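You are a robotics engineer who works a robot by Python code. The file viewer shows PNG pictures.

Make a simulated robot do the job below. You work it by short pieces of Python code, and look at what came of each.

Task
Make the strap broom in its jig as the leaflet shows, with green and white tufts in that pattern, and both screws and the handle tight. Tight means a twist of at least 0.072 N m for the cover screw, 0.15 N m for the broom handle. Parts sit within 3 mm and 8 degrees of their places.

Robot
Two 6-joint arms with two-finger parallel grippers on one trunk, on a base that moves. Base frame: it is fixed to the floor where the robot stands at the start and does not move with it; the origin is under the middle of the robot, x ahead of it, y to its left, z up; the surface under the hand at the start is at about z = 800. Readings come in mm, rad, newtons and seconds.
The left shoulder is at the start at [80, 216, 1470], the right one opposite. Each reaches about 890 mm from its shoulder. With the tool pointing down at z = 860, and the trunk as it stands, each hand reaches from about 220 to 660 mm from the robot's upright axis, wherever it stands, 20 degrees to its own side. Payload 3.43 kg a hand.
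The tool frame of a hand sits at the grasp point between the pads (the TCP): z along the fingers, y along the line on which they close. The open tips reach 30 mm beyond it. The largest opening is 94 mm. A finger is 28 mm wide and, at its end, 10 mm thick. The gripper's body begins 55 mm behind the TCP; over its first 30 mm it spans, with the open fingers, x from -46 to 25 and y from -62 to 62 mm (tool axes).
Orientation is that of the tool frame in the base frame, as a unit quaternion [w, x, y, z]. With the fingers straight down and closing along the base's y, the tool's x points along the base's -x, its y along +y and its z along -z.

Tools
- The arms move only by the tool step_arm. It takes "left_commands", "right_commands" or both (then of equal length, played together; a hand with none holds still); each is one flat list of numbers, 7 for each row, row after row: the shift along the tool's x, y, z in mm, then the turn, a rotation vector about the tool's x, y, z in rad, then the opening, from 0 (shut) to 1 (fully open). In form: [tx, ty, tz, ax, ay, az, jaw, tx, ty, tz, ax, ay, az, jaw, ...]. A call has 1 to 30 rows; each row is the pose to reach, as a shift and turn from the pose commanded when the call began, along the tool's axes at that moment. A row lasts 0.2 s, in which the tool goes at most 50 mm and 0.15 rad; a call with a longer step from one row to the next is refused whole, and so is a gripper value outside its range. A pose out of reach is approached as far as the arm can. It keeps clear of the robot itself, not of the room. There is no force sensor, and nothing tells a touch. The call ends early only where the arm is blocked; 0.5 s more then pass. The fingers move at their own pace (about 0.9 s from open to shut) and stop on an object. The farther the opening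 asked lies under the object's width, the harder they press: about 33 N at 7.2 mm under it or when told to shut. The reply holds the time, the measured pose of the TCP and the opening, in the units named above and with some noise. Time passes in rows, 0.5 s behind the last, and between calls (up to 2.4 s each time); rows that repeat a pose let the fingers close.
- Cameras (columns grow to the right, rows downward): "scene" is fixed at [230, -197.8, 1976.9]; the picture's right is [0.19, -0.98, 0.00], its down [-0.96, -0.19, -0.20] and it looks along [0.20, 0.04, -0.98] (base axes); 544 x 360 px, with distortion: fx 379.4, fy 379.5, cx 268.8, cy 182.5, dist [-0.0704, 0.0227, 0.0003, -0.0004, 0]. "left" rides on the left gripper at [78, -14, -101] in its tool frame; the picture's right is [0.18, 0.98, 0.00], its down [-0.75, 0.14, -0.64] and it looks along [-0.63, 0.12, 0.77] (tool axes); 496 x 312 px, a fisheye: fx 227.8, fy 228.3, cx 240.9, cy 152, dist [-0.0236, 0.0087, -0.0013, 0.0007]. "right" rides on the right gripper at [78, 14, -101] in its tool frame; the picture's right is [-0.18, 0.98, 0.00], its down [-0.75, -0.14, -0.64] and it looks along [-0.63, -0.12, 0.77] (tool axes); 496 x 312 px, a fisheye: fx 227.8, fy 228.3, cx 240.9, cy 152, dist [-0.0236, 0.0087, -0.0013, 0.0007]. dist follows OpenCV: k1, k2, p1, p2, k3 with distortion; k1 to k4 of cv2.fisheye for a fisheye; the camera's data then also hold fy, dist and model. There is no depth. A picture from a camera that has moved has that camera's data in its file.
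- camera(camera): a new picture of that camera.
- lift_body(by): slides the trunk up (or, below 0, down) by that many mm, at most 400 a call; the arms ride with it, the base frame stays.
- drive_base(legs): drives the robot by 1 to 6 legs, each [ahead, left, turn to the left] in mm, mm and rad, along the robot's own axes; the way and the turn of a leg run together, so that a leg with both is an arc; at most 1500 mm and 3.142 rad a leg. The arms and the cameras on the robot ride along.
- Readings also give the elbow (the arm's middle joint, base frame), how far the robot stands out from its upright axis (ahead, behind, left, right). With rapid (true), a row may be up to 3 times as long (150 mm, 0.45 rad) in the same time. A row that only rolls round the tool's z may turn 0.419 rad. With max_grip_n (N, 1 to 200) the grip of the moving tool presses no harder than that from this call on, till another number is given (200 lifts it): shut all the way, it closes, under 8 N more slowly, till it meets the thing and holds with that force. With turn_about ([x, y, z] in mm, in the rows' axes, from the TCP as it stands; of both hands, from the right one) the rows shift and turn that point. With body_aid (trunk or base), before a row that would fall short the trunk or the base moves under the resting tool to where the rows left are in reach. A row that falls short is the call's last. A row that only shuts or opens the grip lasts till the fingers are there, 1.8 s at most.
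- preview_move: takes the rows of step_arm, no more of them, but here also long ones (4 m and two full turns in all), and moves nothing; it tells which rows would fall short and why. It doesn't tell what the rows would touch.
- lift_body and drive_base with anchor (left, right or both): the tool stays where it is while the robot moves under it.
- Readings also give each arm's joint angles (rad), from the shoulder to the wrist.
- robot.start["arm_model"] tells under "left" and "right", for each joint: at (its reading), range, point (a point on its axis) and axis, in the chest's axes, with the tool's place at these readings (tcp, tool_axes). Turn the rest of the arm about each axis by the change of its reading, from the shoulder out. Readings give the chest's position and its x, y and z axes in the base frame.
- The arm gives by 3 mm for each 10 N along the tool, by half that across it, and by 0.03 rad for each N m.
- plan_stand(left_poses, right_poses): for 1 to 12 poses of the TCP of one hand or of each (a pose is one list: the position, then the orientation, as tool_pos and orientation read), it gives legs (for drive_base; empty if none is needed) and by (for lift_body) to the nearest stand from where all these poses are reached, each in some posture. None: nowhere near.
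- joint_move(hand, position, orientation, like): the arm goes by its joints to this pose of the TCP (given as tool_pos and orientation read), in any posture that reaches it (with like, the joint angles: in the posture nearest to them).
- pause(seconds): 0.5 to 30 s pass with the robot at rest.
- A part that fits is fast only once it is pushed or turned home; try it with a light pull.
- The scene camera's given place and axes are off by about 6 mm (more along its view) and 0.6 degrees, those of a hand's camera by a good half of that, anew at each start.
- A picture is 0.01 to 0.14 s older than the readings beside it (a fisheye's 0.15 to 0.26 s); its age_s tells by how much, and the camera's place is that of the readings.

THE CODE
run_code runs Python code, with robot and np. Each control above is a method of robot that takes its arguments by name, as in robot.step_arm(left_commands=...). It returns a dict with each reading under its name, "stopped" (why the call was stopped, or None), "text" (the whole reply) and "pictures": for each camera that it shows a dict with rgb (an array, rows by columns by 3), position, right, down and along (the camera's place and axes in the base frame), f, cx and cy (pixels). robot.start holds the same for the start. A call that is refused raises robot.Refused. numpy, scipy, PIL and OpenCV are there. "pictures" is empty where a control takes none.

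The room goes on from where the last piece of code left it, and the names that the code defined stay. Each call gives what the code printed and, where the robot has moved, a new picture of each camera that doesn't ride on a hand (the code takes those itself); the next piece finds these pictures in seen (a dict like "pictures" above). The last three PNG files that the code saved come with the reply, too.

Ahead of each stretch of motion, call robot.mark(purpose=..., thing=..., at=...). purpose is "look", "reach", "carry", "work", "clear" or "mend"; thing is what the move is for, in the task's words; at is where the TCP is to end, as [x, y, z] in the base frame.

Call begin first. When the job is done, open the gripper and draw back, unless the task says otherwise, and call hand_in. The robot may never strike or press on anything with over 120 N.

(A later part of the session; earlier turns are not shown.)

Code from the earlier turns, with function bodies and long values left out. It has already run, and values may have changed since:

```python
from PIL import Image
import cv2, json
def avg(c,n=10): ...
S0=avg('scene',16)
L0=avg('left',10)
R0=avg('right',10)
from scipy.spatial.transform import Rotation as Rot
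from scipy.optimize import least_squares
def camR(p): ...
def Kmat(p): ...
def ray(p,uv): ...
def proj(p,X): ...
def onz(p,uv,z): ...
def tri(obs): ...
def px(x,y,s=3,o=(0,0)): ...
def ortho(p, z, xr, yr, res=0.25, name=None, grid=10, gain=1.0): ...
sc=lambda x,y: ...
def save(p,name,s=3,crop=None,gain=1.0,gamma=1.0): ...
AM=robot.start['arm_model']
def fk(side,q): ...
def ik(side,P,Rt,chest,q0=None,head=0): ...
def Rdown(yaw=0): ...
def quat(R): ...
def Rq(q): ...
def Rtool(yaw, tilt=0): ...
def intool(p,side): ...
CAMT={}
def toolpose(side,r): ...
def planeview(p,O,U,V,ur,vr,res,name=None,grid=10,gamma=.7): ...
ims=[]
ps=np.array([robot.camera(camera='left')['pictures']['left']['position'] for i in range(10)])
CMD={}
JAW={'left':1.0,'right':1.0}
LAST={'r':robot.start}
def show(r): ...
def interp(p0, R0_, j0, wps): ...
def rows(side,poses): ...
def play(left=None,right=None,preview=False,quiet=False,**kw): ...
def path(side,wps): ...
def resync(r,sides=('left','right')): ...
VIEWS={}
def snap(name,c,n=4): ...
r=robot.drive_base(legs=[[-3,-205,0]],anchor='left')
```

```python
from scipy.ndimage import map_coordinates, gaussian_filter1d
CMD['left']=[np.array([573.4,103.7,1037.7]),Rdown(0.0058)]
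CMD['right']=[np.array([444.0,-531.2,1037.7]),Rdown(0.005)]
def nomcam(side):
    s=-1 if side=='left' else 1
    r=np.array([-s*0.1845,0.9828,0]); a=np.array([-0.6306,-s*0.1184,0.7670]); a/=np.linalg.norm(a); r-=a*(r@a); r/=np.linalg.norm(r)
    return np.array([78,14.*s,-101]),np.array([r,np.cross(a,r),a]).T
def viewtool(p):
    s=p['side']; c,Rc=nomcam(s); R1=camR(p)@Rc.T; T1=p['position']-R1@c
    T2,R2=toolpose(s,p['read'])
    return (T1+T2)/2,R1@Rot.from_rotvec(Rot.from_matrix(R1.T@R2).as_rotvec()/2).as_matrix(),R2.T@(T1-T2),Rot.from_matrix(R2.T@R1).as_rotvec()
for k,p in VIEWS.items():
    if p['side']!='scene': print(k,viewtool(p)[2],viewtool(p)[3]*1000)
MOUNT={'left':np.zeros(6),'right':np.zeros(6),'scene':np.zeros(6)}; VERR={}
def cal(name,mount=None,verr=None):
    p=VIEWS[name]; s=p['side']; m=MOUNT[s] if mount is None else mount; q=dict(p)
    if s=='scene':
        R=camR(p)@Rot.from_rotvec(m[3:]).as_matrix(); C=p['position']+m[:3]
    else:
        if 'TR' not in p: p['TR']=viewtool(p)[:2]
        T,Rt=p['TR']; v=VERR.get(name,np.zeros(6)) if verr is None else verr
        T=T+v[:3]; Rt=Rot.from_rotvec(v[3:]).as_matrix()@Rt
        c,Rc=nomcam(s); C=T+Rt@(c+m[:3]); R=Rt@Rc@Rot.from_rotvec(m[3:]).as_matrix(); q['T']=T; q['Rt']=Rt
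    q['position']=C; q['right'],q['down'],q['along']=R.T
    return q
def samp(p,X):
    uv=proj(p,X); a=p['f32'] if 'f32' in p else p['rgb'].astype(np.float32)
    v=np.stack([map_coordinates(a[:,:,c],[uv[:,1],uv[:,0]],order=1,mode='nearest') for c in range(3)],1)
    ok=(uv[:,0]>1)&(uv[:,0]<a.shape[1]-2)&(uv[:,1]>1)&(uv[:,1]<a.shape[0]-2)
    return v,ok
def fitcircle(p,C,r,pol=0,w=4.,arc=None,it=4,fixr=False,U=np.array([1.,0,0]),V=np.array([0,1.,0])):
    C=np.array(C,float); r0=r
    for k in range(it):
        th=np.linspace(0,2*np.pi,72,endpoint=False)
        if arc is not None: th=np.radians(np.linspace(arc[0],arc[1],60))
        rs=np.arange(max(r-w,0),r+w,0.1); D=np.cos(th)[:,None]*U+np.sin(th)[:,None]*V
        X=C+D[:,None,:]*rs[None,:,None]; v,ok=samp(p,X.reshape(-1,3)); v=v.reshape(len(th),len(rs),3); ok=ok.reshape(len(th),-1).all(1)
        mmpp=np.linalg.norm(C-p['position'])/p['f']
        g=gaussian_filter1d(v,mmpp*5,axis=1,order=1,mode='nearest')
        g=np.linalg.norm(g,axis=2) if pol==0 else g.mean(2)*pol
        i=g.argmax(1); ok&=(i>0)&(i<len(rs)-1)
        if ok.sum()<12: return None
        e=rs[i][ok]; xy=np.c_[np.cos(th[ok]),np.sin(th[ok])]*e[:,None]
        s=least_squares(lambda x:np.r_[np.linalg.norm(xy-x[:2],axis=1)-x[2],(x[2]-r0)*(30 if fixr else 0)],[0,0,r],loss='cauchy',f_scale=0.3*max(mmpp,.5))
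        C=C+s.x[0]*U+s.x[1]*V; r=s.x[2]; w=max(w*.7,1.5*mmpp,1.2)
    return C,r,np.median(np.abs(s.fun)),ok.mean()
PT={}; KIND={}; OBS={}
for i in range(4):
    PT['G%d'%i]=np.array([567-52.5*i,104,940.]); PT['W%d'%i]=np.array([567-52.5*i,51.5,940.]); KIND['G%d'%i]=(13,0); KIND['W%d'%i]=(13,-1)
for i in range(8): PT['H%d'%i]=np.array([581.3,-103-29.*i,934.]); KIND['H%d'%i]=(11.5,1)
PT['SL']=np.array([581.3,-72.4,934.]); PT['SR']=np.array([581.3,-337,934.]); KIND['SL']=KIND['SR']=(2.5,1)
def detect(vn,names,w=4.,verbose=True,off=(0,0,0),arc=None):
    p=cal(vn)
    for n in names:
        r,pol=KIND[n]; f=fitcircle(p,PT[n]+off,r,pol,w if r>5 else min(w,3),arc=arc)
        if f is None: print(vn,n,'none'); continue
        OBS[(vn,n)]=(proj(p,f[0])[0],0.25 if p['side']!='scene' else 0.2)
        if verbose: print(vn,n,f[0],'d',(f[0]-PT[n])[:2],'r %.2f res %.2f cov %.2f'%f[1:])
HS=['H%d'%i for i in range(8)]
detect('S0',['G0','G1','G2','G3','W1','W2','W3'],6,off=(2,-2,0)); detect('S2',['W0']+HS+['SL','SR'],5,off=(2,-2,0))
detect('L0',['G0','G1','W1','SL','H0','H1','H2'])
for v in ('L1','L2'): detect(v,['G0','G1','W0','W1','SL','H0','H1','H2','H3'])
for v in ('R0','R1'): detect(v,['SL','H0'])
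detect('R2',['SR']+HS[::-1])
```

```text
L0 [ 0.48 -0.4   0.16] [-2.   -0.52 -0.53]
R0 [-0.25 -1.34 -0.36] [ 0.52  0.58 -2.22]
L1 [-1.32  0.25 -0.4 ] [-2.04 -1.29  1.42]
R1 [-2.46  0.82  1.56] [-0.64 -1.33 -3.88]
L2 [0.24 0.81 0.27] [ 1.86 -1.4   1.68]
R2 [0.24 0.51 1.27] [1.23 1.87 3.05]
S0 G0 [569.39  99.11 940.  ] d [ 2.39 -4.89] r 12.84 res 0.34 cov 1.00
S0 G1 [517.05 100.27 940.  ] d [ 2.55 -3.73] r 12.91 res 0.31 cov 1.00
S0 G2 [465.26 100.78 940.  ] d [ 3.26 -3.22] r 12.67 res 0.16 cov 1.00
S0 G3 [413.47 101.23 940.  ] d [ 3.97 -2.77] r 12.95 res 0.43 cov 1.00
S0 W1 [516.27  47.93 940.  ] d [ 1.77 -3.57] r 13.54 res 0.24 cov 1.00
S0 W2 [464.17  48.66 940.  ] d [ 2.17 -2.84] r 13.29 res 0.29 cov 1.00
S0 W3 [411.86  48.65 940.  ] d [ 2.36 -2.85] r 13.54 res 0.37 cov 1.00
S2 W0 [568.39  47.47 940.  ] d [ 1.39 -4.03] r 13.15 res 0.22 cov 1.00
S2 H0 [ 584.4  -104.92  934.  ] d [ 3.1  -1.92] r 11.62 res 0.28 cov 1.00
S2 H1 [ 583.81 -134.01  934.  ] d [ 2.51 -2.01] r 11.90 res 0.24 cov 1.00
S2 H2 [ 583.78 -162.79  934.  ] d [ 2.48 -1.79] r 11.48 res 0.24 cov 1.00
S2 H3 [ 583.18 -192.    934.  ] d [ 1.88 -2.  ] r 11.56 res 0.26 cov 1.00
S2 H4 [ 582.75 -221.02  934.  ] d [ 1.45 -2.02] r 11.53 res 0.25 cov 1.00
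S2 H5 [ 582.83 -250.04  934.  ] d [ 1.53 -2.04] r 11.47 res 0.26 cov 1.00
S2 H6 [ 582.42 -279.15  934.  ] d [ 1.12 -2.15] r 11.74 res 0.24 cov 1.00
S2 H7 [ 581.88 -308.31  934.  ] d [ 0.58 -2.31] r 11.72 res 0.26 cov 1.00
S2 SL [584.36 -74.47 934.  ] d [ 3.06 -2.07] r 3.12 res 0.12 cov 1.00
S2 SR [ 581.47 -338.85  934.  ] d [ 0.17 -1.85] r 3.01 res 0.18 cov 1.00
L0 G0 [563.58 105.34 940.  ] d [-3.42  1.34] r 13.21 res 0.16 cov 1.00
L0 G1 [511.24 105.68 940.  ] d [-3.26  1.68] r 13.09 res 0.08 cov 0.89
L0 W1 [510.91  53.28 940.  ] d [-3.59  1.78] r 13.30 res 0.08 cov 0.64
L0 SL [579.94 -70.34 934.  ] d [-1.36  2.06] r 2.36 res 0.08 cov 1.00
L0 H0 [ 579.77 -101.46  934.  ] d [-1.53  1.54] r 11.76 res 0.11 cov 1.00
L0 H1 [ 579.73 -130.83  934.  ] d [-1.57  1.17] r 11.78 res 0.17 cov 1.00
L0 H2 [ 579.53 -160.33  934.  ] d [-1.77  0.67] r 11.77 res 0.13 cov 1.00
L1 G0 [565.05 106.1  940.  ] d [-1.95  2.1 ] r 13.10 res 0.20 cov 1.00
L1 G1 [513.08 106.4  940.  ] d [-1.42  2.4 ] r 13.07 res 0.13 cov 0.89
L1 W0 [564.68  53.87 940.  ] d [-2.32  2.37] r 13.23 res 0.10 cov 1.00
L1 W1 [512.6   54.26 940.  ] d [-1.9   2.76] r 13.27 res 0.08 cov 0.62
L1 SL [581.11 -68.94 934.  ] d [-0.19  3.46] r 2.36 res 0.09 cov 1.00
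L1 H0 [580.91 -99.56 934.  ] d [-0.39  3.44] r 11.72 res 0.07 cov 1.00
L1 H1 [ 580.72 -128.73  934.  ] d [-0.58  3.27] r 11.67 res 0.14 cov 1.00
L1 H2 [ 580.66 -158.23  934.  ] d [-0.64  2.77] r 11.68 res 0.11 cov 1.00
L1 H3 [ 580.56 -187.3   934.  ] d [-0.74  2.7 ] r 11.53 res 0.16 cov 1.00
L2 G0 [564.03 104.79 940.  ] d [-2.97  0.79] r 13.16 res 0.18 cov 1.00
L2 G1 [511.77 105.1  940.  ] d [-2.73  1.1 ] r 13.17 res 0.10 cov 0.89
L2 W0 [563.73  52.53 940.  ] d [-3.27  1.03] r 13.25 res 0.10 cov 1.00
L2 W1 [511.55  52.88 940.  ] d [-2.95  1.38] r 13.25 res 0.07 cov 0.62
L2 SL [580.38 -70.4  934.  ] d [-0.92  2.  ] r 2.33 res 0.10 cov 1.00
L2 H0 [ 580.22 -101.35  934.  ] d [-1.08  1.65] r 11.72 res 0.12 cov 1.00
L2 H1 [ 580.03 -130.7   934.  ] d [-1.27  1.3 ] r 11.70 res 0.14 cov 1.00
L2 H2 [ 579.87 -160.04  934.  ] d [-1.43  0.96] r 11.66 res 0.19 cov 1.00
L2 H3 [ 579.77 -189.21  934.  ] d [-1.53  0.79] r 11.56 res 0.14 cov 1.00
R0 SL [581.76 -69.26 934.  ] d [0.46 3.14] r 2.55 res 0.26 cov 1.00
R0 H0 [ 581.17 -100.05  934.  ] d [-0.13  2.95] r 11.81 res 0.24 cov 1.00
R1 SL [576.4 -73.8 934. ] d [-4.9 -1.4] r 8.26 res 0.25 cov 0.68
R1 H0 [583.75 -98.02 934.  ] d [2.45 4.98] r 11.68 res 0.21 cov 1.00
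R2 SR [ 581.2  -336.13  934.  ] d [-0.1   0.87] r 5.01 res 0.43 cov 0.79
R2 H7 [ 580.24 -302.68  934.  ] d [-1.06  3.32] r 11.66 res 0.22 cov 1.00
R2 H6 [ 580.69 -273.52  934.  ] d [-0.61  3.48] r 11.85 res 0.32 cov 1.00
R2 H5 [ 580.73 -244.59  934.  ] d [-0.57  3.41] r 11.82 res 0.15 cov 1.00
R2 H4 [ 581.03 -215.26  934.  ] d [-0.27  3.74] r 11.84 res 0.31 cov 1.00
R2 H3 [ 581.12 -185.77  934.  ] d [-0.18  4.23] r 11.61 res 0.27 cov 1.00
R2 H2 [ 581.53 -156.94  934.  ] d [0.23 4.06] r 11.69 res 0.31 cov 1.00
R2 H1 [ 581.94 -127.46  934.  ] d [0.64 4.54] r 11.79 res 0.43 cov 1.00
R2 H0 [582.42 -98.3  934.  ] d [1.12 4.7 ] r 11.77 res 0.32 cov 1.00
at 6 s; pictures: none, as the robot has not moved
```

```python
def viewtool(p):
    s=p['side']; c,Rc=nomcam(s); R1=camR(p)@Rc.T; T1=p['position']-R1@c
    T2,R2=toolpose(s,p['read']); rv=Rot.from_matrix(R2.T@R1).as_rotvec()
    return T2+.2*(T1-T2),R2@Rot.from_rotvec(rv*.4).as_matrix(),R2.T@(T1-T2),rv
for p in VIEWS.values(): p.pop('TR',None)
for k in [('R1','SL'),('R2','SR')]: OBS.pop(k)
def manual(vn,n,uv,sig=0.6):
    OBS[(vn,n)]=(np.array(uv,float),sig)
PT['ka']=np.array([397,-432,815.]); PT['kb']=np.array([397,-484,815.]); PT['cn']=np.array([531,-555,815.]); PT['dt']=np.array([487,-258,812.])
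o=(140,70)
manual('S2','ka',px(1072,751,5,o)); manual('S2','kb',px(1152,767,5,o)); manual('S0','cn',px(1432,519,6,(160,100)),.3); manual('S2','dt',px(823,555,5,o))
o=(90,0)
manual('R0','ka',px(443,282,7,o),.4); manual('R0','kb',px(216,365,7,o),.4); manual('R0','cn',px(362,410),.4); manual('R0','dt',px(1450,532,7,o))
manual('R2','ka',px(938,24),.4); manual('R2','kb',px(829,32),.4); manual('R2','cn',px(726,305),.4); manual('R2','dt',px(1204,188))
TOOLOBS=[]  # (side, uv, function(point on ray in tool frame)) filled later
from scipy.sparse import lil_matrix
def BA(verbose=True,extra=None):
    vs=sorted({v for v,n in OBS if VIEWS[v]['side']!='scene'}); ns=sorted({n for v,n in OBS})
    byv={}
    for (v,n),o in OBS.items(): byv.setdefault(v,[]).append((n,o))
    x0=np.r_[MOUNT['left'],MOUNT['right'],MOUNT['scene'],np.concatenate([VERR.get(v,np.zeros(6)) for v in vs]),np.concatenate([PT[n] for n in ns])]
    def unpack(x):
        M={'left':x[:6],'right':x[6:12],'scene':x[12:18]}; V={v:x[18+6*i:24+6*i] for i,v in enumerate(vs)}; k=18+6*len(vs)
        return M,V,{n:x[k+3*i:k+3*i+3] for i,n in enumerate(ns)}
    def f(x,rep=False):
        M,V,Pp=unpack(x); res=[]
        for v,l in byv.items():
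            p=cal(v,M[VIEWS[v]['side']],V.get(v)); uv=proj(p,[Pp[n] for n,o in l]); e=uv-np.array([o[0] for n,o in l])
            z=(e/np.array([o[1] for n,o in l])[:,None]).ravel(); res.append(np.sign(z)*np.sqrt(2*4*(np.sqrt(1+z*z/4)-1)))
            if rep: print(v,'rms %.2f'%np.sqrt((e**2).mean()),[n for (n,o),ee in zip(l,e) if np.linalg.norm(ee)>3.5*o[1]],V.get(v,np.zeros(6))*[1,1,1,1e3,1e3,1e3])
        for s in ('left','right'): res.append(M[s]/[2,2,2,.004,.004,.004])
        res.append(M['scene']/[4,4,8,.008,.008,.008])
        for v in vs: res.append(V[v]/[.5,.5,.5,.0015,.0015,.0015])
        H=np.array([Pp['H%d'%i] for i in range(8)]); res.append((H[2:]-2*H[1:-1]+H[:-2]).ravel()/.03); res.append([(H[0,2]-H[7,2])/.2])
        res.append((Pp['SL']+Pp['SR']-H[0]-H[7])/.1); res.append(np.cross(Pp['SL']-Pp['SR'],H[0]-H[7])/200/.1)
        Z=np.array([Pp[c+str(i)][2] for c in 'GW' for i in range(4)]); res.append((Z-Z.mean())/.15)
        res.append([(Pp['ka'][2]-Pp['kb'][2])/.3])
        if extra: res.append(extra(M,V,Pp))
        return np.concatenate(res)
    sc_=np.r_[np.tile([1,1,1,.003,.003,.003],3+len(vs)),np.ones(3*len(ns))]
    s=least_squares(f,x0,x_scale=sc_,method='lm',max_nfev=4000); M,V,Pp=unpack(s.x)
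    MOUNT.update(M); VERR.update(V); PT.update(Pp)
    if verbose:
        f(s.x,True); sd=np.sqrt(np.diag(np.linalg.inv(s.jac.T@s.jac))); Ms,Vs,Ps=unpack(sd)
        for k in M: print(k,M[k]*[1,1,1,1e3,1e3,1e3],'+-',Ms[k]*[1,1,1,1e3,1e3,1e3])
        for n in ns: print(n,Pp[n],'+-',Ps[n])
BA()
```

```text
S0 rms 0.05 [] [0. 0. 0. 0. 0. 0.]
S2 rms 0.15 [] [0. 0. 0. 0. 0. 0.]
L0 rms 0.04 [] [ 0.52 -0.07 -0.27  0.51 -0.28  0.04]
L1 rms 0.06 [] [-0.52 -0.58  0.27 -0.83  0.42  0.25]
L2 rms 0.04 [] [ 0.06  0.64 -0.03  0.57 -0.04 -0.34]
R0 rms 0.14 [] [ 0.21  0.05  0.34  0.4  -0.76  0.05]
R1 rms 0.12 [] [-0.25 -0.07 -0.34 -0.75  0.65  0.41]
R2 rms 0.09 [] [-0.02  0.03  0.03  0.07  0.18 -0.35]
left [-1.02 -0.12  0.56  0.17  1.06  1.4 ] +- [1.58 1.67 1.54 3.74 2.95 2.49]
right [ 0.83  0.15 -0.44  0.29 -1.02 -1.87] +- [1.59 1.67 1.54 3.64 2.52 2.26]
scene [-0.49 -0.16  1.4  -1.88 -5.01 -4.41] +- [3.53 3.46 3.64 3.46 3.15 2.46]
G0 [565.17 105.5  939.26] +- [1.78 1.78 2.12]
G1 [512.91 105.87 939.27] +- [1.64 1.78 2.12]
G2 [461.03 106.35 939.27] +- [4.2  4.82 2.12]
G3 [409.14 106.57 939.27] +- [1.71 1.88 2.12]
H0 [580.57 -99.37 934.35] +- [1.65 1.51 1.78]
H1 [ 580.38 -128.43  934.35] +- [1.65 1.5  1.78]
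H2 [ 580.19 -157.48  934.35] +- [1.65 1.5  1.78]
H3 [ 580.   -186.54  934.35] +- [1.65 1.5  1.78]
H4 [ 579.81 -215.6   934.35] +- [1.66 1.52 1.78]
H5 [ 579.62 -244.66  934.34] +- [1.66 1.53 1.78]
H6 [ 579.43 -273.72  934.34] +- [1.68 1.56 1.78]
H7 [ 579.24 -302.79  934.34] +- [1.7  1.59 1.78]
SL [580.77 -68.78 934.34] +- [1.66 1.51 1.78]
SR [ 579.04 -333.37  934.34] +- [1.72 1.66 1.78]
W0 [564.75  53.22 939.27] +- [1.73 1.67 2.11]
W1 [512.55  53.56 939.26] +- [1.61 1.66 2.11]
W2 [460.17  54.05 939.27] +- [1.71 1.76 2.12]
W3 [407.77  53.8  939.27] +- [1.68 1.77 2.12]
cn [ 525.91 -546.32  819.95] +- [2.1  2.06 2.51]
dt [ 488.44 -253.4   803.19] +- [2.07 1.94 3.09]
ka [ 393.75 -426.15  824.86] +- [1.84 1.85 2.02]
kb [ 393.61 -476.44  824.88] +- [1.88 1.9  2.02]
at 6 s; pictures: none, as the robot has not moved
```

```python
TILT=np.radians(12); Rp=Rtool(0,TILT); Rb=Rtool(-np.pi/2,TILT)
GP=np.array([4,0,26.])   # tool point that lies on the tuft axis
def tcp_for(xy,z,R,g=GP):
    o=R@g; return np.array([xy[0]-o[0],xy[1]-o[1],z])
tgt=tcp_for(PT['G0'],985,Rp)
robot.mark(purpose='reach',thing='green tuft',at=list(tgt))
r=play(left=path('left',[(tgt,Rp,0.46,3)]))
snap('L3','left',6); save(VIEWS['L3'],'a.png',3,gamma=.7)
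detect('L3',['G0','G1','W1','SL','H0','H1','H2'])
```

```text
left [563.9 106.2 985.1] w 42.8 err [0.22 0.7  0.1 ] [-2. -3.  4.] q [0.218, 0.281, 0.0, 1.466, 0.047, -1.539, -0.215]
right [ 443.9 -530.9 1037.7] w 94.0 err [-0.1  0.3  0. ] [ 0. -2.  1.] q [0.284, 0.103, 0.0, 1.885, 0.0, -1.988, -0.284]
t 6.9 stopped None base [-4.3, -208.6, 0.004] chest [-1.0, -210.1, 1505.2]
L3 G0 [564.93 104.53 939.26] d [-0.24 -0.98] r 13.26 res 0.20 cov 1.00
L3 G1 [512.78 104.45 939.27] d [-0.14 -1.42] r 13.11 res 0.11 cov 1.00
L3 W1 [512.83  52.46 939.26] d [ 0.28 -1.1 ] r 13.10 res 0.05 cov 0.72
L3 SL [581.2  -68.28 934.34] d [0.44 0.5 ] r 2.32 res 0.14 cov 1.00
L3 H0 [581.16 -98.52 934.35] d [0.59 0.85] r 11.56 res 0.19 cov 1.00
L3 H1 [ 581.27 -127.07  934.35] d [0.89 1.36] r 11.45 res 0.15 cov 1.00
L3 H2 [ 581.32 -155.77  934.35] d [1.13 1.71] r 11.29 res 0.19 cov 0.72
at 7 s; pictures: scene, a.png
```

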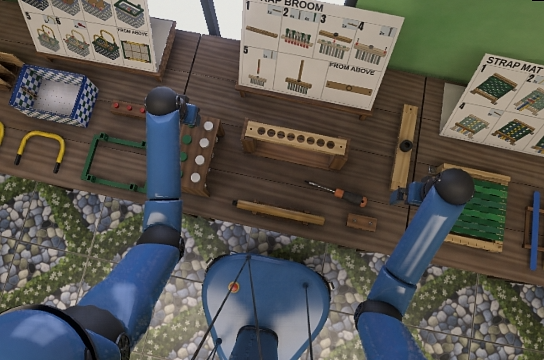

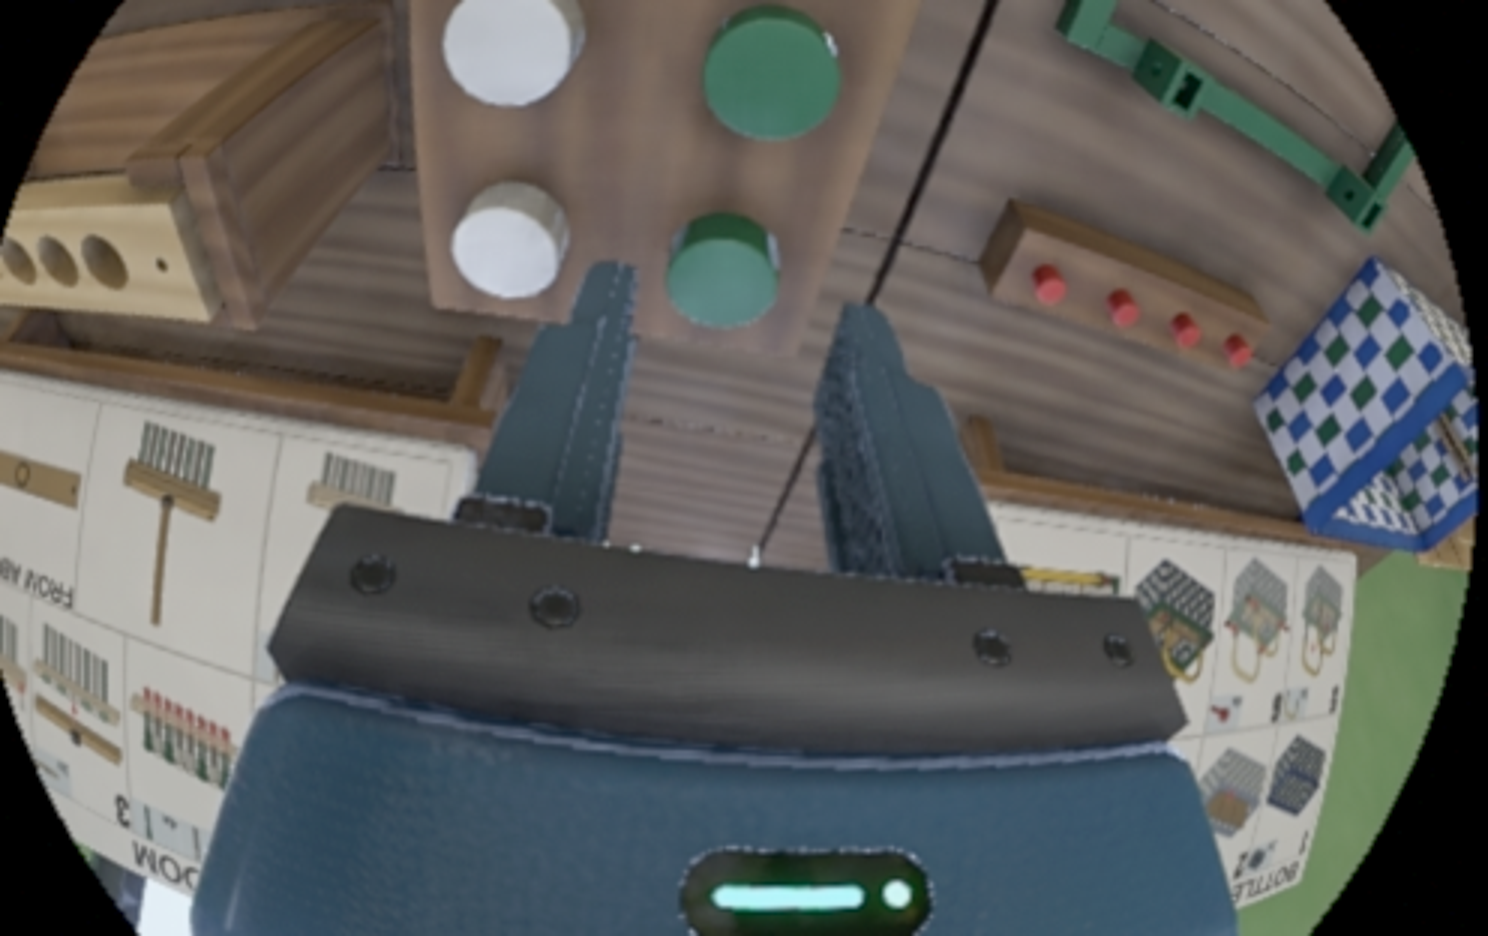

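```python
BA()
def crop(p,box,s,gamma=.7,ticks=5):
    a=(np.clip(p['rgb']/255.,0,1)**gamma*255).astype(np.uint8)
    im=np.array(Image.fromarray(a).crop(box).resize((int((box[2]-box[0])*s),int((box[3]-box[1])*s)),Image.BICUBIC))
    if ticks:
        for u in range(-(-box[0]//ticks)*ticks,box[2],ticks):
            c=int((u-box[0]+.5)*s); cv2.line(im,(c,0),(c,6),(255,255,0),1)
            if u%(2*ticks)==0: cv2.putText(im,str(u),(c-12,18),0,.38,(255,255,0),1)
        for v in range(-(-box[1]//ticks)*ticks,box[3],ticks):
            c=int((v-box[1]+.5)*s); cv2.line(im,(0,c),(6,c),(255,255,0),1)
            if v%(2*ticks)==0: cv2.putText(im,str(v),(8,c+4),0,.38,(255,255,0),1)
    return im
def put(name,im): Image.fromarray(im).save(name)
put('a.png',crop(VIEWS['L3'],(140,50,300,150),10))
put('b.png',crop(VIEWS['L2'],(150,70,340,150),8))
```

```text
S0 rms 0.06 [] [0. 0. 0. 0. 0. 0.]
S2 rms 0.15 [] [0. 0. 0. 0. 0. 0.]
L0 rms 0.06 [] [ 0.59 -0.34 -0.44  0.9  -0.29  1.18]
L1 rms 0.09 [] [-0.44 -0.77  0.1  -0.43  0.38  1.32]
L2 rms 0.04 [] [ 0.13  0.44 -0.2   0.96 -0.08  0.76]
R0 rms 0.14 [] [ 0.23  0.06  0.33  0.38 -0.78  0.15]
R1 rms 0.12 [] [-0.27 -0.06 -0.34 -0.73  0.66  0.46]
R2 rms 0.09 [] [ 0.04 -0.03  0.06  0.07  0.08 -0.43]
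L3 rms 0.13 [] [-0.27  0.7   0.49 -0.77  0.1  -3.7 ]
left [-1.84  0.36  0.19  0.22 -1.29  0.69] +- [1.45 1.65 1.42 3.5  2.83 2.34]
right [-0.02 -0.36 -0.8  -0.94 -0.83 -2.25] +- [1.53 1.64 1.43 3.6  2.5  2.24]
scene [-0.32 -0.16  1.85 -1.17 -4.4  -5.26] +- [3.53 3.46 3.52 3.43 3.14 2.42]
G0 [566.31 105.35 939.06] +- [1.5  1.72 1.55]
G1 [513.86 105.65 939.03] +- [1.45 1.71 1.55]
G2 [462.01 106.07 939.05] +- [1.57 1.82 1.55]
G3 [410.08 106.24 939.05] +- [1.57 1.83 1.55]
H0 [581.65 -99.7  934.78] +- [1.43 1.5  1.52]
H1 [ 581.49 -128.78  934.79] +- [1.43 1.49 1.52]
H2 [ 581.33 -157.85  934.8 ] +- [1.44 1.49 1.52]
H3 [ 581.16 -186.93  934.81] +- [1.44 1.49 1.52]
H4 [ 580.99 -216.    934.81] +- [1.45 1.5  1.52]
H5 [ 580.82 -245.08  934.81] +- [1.47 1.52 1.52]
H6 [ 580.66 -274.15  934.81] +- [1.49 1.54 1.52]
H7 [ 580.49 -303.23  934.81] +- [1.51 1.57 1.52]
SL [581.82 -69.07 934.77] +- [1.44 1.5  1.52]
SR [ 580.31 -333.86  934.81] +- [1.54 1.63 1.53]
W0 [565.9   52.93 939.06] +- [1.46 1.64 1.55]
W1 [513.56  53.18 939.06] +- [1.42 1.63 1.55]
W2 [461.2   53.74 939.05] +- [1.53 1.72 1.55]
W3 [408.76  53.44 939.05] +- [1.65 1.73 1.55]
cn [ 527.34 -546.96  820.41] +- [2.01 2.   2.39]
dt [ 489.71 -253.93  803.52] +- [1.95 1.92 2.95]
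ka [ 395.02 -426.77  825.2 ] +- [1.74 1.81 1.9 ]
kb [ 394.9  -477.08  825.22] +- [1.78 1.85 1.9 ]
at 7 s; pictures: a.png, b.png
```

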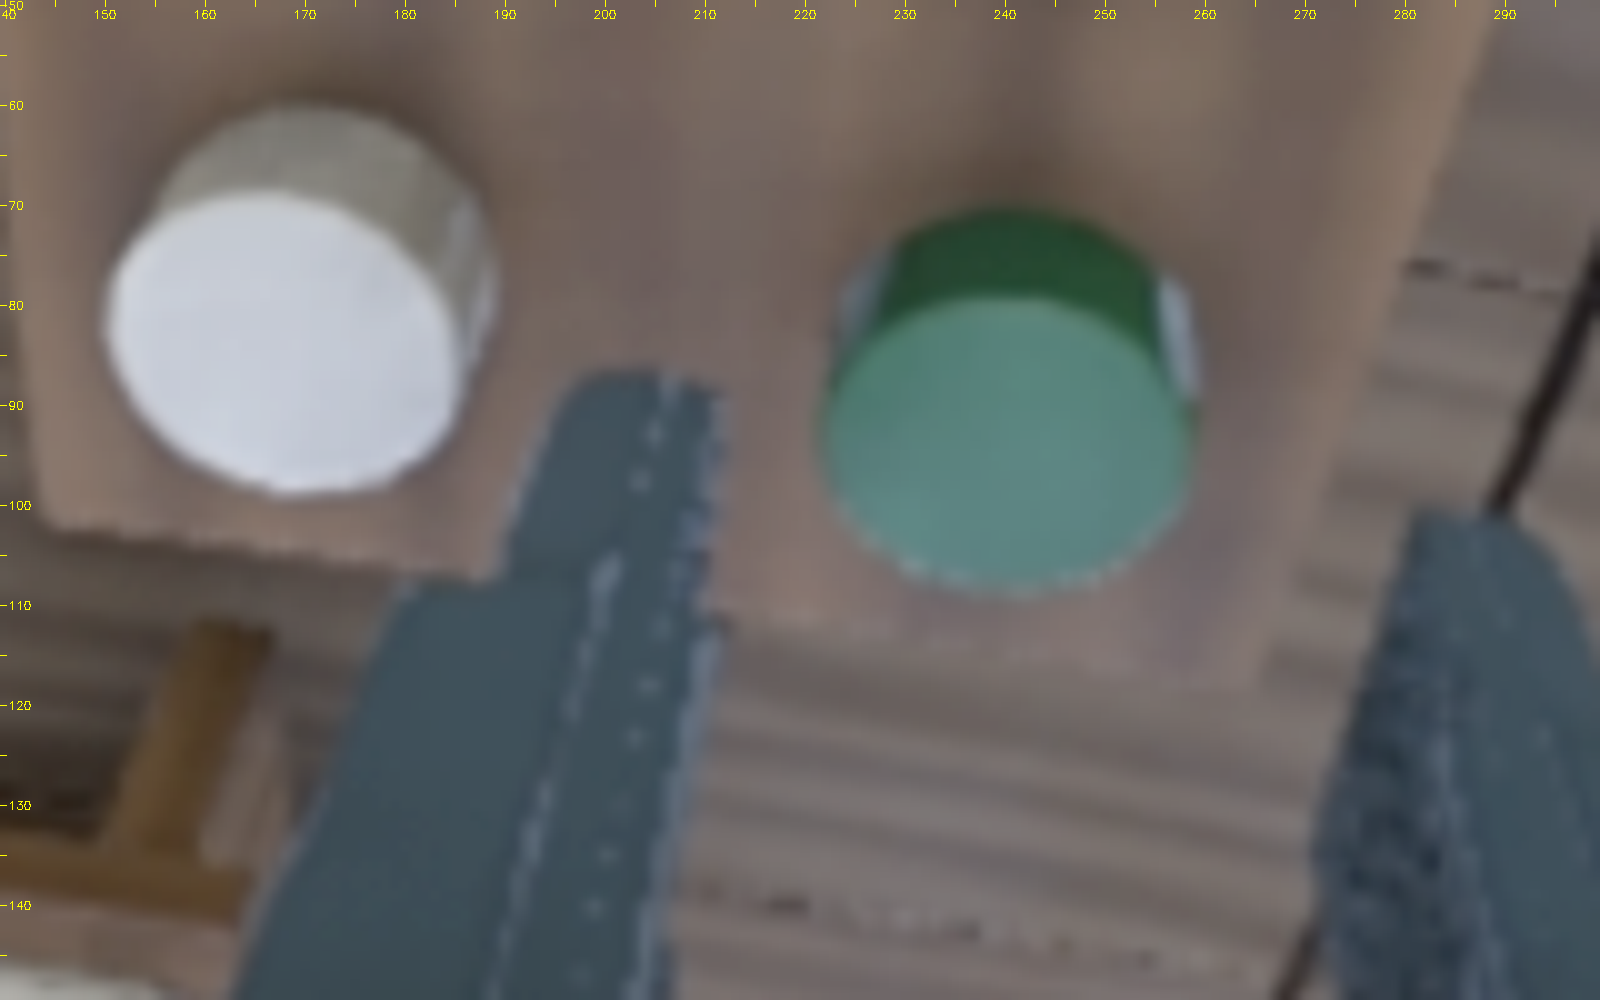

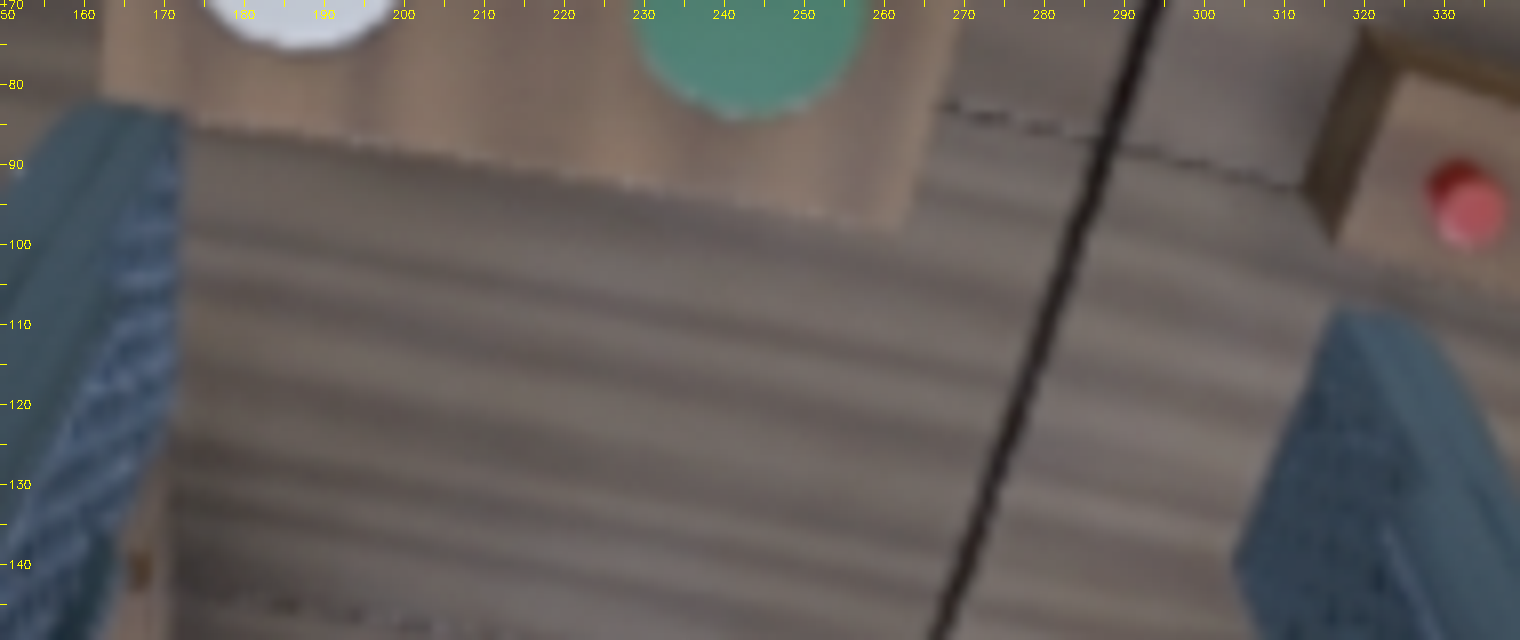

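```python
def toolcam(side,m=None):
    m=MOUNT[side] if m is None else m
    c,Rc=nomcam(side); q={k:v for k,v in (L0 if side=='left' else R0).items() if k in('f','fy','cx','cy','dist','model')}
    q['position']=c+m[:3]; q['right'],q['down'],q['along']=(Rc@Rot.from_rotvec(m[3:]).as_matrix()).T; return q
tc=toolcam('left')
def f(x):
    xn,z,y0,g,xf=x; out=[]
    for w,a,b,c in [(93.8,(172.3,83.3),(316.3,108.2),(303.7,140)),(43.0,(212.2,88.2),(280.5,100.5),(270.5,134.5))]:
        out+=list((proj(tc,[[xn,y0-w/2-g,z],[xn,y0+w/2+g,z],[xf,y0+w/2+g,z]])-np.array([a,b,c])).ravel())
    return out
s=least_squares(f,[14,30,0,0,-14]); print(s.x,np.round(s.fun,2))
p=cal('L3')
for n in ('G0','W0'):
    for z in (927,929,931):
        print(n,z,fitcircle(p,[PT[n][0],PT[n][1],z],13.1,0,2.5,arc=(140,220) if n=='G0' else (110,200),fixr=True),PT[n])
print('corner',tri([(cal('L3'),(144.3,102.3)),(cal('L2'),(162.4,82.3)),(cal('R0'),px(790,1268,9,(380,20)))]))
print('corner2',tri([(cal('L3'),(265,118.3)),(cal('L2'),(262,98.3)),(cal('L0'),px(1313,588,5))]))
```

```text
[ 16.9   28.03   1.25   0.41 -10.25] [ 0.    0.18  0.3  -0.17 -0.24 -0.04 -0.07  0.33  0.35 -0.17 -0.34 -0.16]
G0 927 (array([566.18, 105.33, 927.  ]), np.float64(13.09998836910717), np.float64(0.09203321397829889), np.float64(1.0)) [566.31 105.35 939.06]
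G0 929 (array([564.99, 105.17, 929.  ]), np.float64(13.099925645786778), np.float64(0.008898074119443322), np.float64(1.0)) [566.31 105.35 939.06]
G0 931 (array([563.8 , 105.01, 931.  ]), np.float64(13.099863962726628), np.float64(0.09135635045658397), np.float64(1.0)) [566.31 105.35 939.06]
W0 927 (array([565.97,  52.59, 927.  ]), np.float64(13.099918518736398), np.float64(0.09679705036580621), np.float64(1.0)) [565.9   52.93 939.06]
W0 929 (array([564.77,  53.1 , 929.  ]), np.float64(13.09984115209641), np.float64(0.094873106522396), np.float64(1.0)) [565.9   52.93 939.06]
W0 931 (array([563.57,  53.61, 931.  ]), np.float64(13.099760738309715), np.float64(0.09477437916184783), np.float64(1.0)) [565.9   52.93 939.06]
corner (array([594.03,  27.69, 929.66]), array([0.58, 0.41, 0.07]))
corner2 (array([597.01, 131.48, 925.61]), array([0.55, 0.4 , 0.75]))
at 7 s; pictures: none, as the robot has not moved
```

```python
FING={'left':[(93.8,(172.3,83.3),(316.3,108.2),(303.7,140)),(43.0,(212.2,88.2),(280.5,100.5),(270.5,134.5))]}
PT['padL']=np.array([17,-10,29.]); 
def fingerfit(side,m=None):
    tc=toolcam(side,m)
    # linear solve: corner points from rays
    A=[];b=[]
    for w,a,bb,c in FING[side]:
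        for uv,sg,far in ((a,-1,0),(bb,1,0),(c,1 if side=='left' else -1,1)):
            d=ray(tc,uv)[0]; M=np.eye(3)-np.outer(d,d)
            J=np.zeros((3,4)); J[0,3 if far else 0]=1; J[1,1]=1; J[2,2]=1
            A.append(M@J); b.append(M@(tc['position']-np.array([0,sg*w/2,0])))
    return np.linalg.lstsq(np.vstack(A),np.concatenate(b),rcond=None)[0]  # xnear,y0,z,xfar
def extra(M,V,Pp):
    out=[]
    for s in FING:
        x=fingerfit(s,M[s]); out+=[x[1]/.25,(x[2]-30)/1.5]
    return np.array(out)
BA(False,extra); print(MOUNT['left'],fingerfit('left'),PT['G0'],PT['H7'])
p=cal('L3'); print('actual-cmd',p['T']-CMD['left'][0])
ff=fingerfit('left'); GP=np.array([(ff[0]+ff[3])/2+.5,0,26.])
low=(Rp@np.array([ff[0],0,ff[2]]))[2]
zg=PT['G0'][2]-12+1.6-low; print('grip z',zg,low)
tgt=tcp_for(PT['G0'],zg,Rp,GP)
robot.mark(purpose='reach',thing='green tuft',at=list(tgt))
r=play(left=path('left',[(tgt,Rp,0.46,2),(tgt,Rp,0.46,1),(tgt,Rp,0.21,1)]))
snap('L4','left',4); put('a.png',crop(VIEWS['L4'],(140,50,330,170),8))
```

```text
[-1.9  -0.57  1.77  0.   -0.    0.  ] [17.43  0.02 28.27 -9.41] [566.23 104.18 938.02] [ 580.39 -303.91  933.75]
actual-cmd [-0.19  1.39  0.47]
grip z 958.8943344589878 -31.273193198920534
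left [566.9 105.6 961.7] w 25.0 err [1.66 1.42 2.81] [-2. -3.  2.] q [0.215, 0.29, 0.0, 1.381, 0.047, -1.464, -0.216]
right [ 443.2 -530.4 1038. ] w 94.0 err [-0.8  0.8  0.3] [ 0. -2. -1.] q [0.284, 0.103, 0.0, 1.885, 0.0, -1.988, -0.284]
t 8.6 stopped None base [-4.2, -208.6, 0.004] chest [-3.0, -210.7, 1504.6]
at 9 s; pictures: scene, a.png
```

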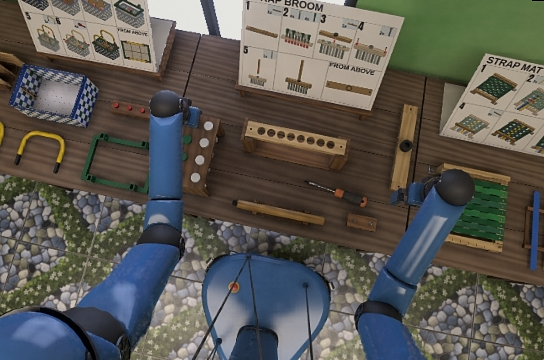

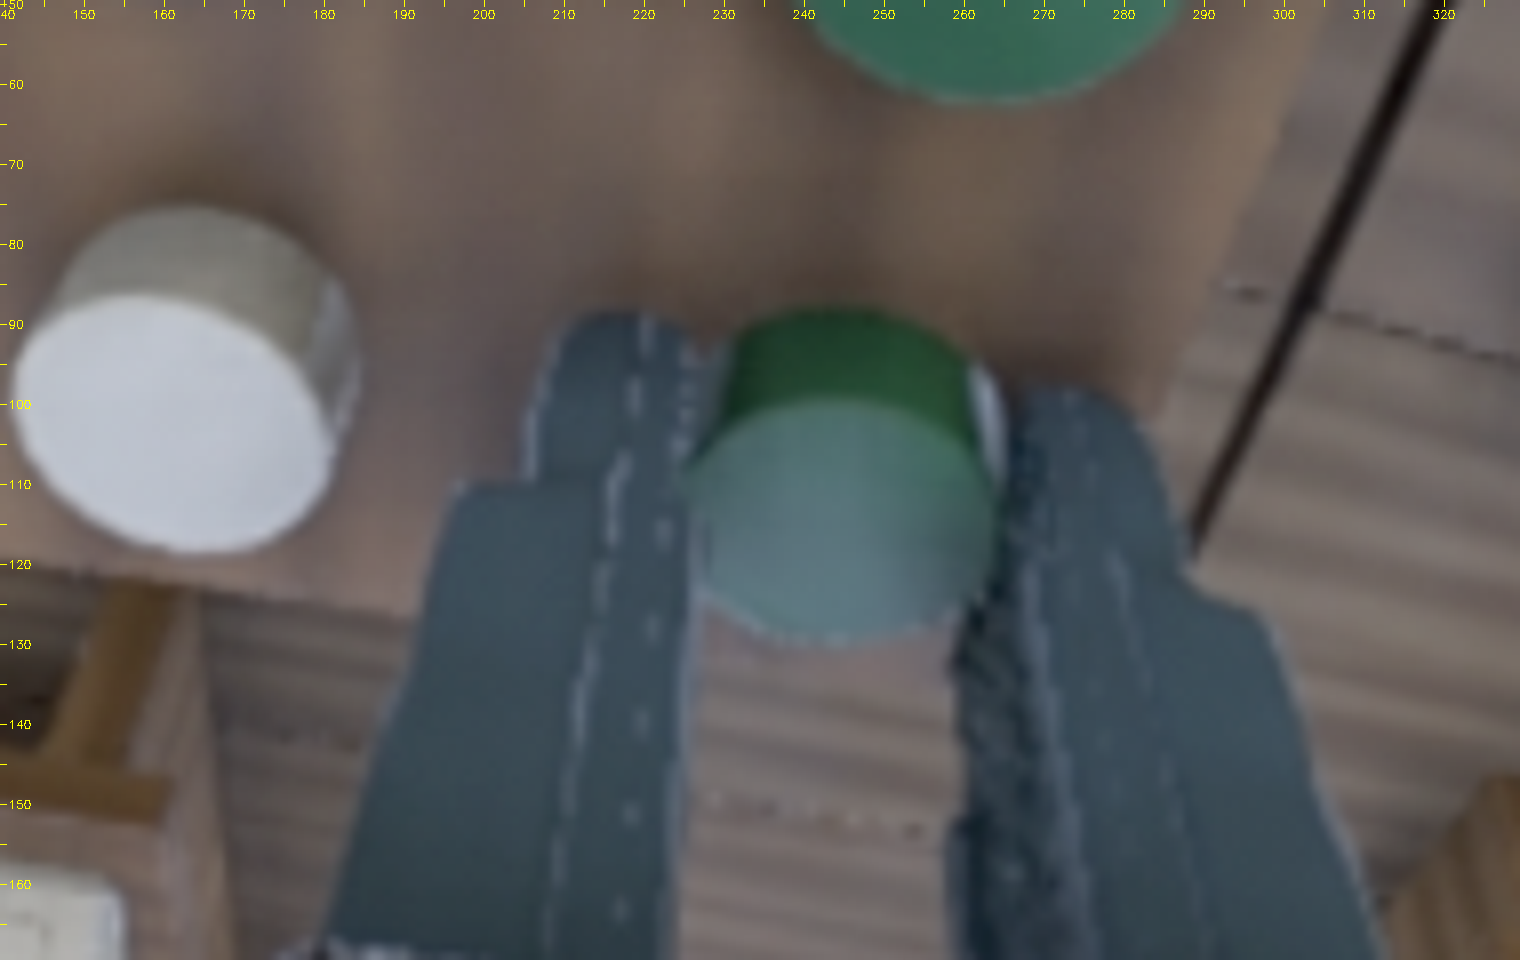

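```python
detect('L4',['G1','W0','W1','SL','H0','H1'],3)
p=cal('L4'); print(fitcircle(p,PT['G0'],13.1,0,3,fixr=True))
top=CMD['left'][0]+[0,0,0]; top[2]=1098
robot.mark(purpose='carry',thing='green tuft',at=[580,-303,970])
r=play(left=path('left',[(top+[0,0,-115],Rp,0.21,1),(top,Rp,0.21,3)]))
snap('L5','left',4); snap('R5','right',4)
save(VIEWS['L5'],'a.png',3,gamma=.7); put('b.png',crop(VIEWS['L5'],(190,0,320,140),8)); put('c.png',crop(VIEWS['R5'],(400,60,496,220),7))
```

```text
L4 G1 [514.95 105.61 937.99] d [1.01 1.11] r 13.14 res 0.10 cov 1.00
L4 W0 [566.82  52.63 938.02] d [0.99 0.72] r 13.22 res 0.10 cov 1.00
L4 W1 [514.53  53.12 938.03] d [0.9  0.92] r 13.28 res 0.09 cov 0.88
L4 SL [581.71 -68.86 933.7 ] d [-0.02  1.05] r 2.38 res 0.14 cov 1.00
L4 H0 [581.61 -99.5  933.72] d [0.04 1.02] r 11.53 res 0.12 cov 1.00
L4 H1 [ 581.58 -128.56  933.73] d [0.18 1.02] r 11.40 res 0.22 cov 0.68
(array([567.3 , 106.12, 938.02]), np.float64(13.100627542499426), np.float64(0.3565178169269352), np.float64(1.0))
left [ 565.1  107.9 1098. ] w 25.0 err [-0.14  3.72  0.  ] [-3.  3.  6.] q [0.218, 0.354, 0.0, 1.721, 0.047, -1.874, -0.199]
right [ 445.  -529.9 1037. ] w 94.0 err [ 1.   1.3 -0.7] [ 0. -2.  1.] q [0.284, 0.103, 0.0, 1.885, 0.0, -1.988, -0.284]
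t 9.8 stopped None base [-4.3, -208.5, 0.004] chest [-0.2, -209.6, 1505.6]
at 10 s; pictures: scene, a.png, b.png, c.png
```

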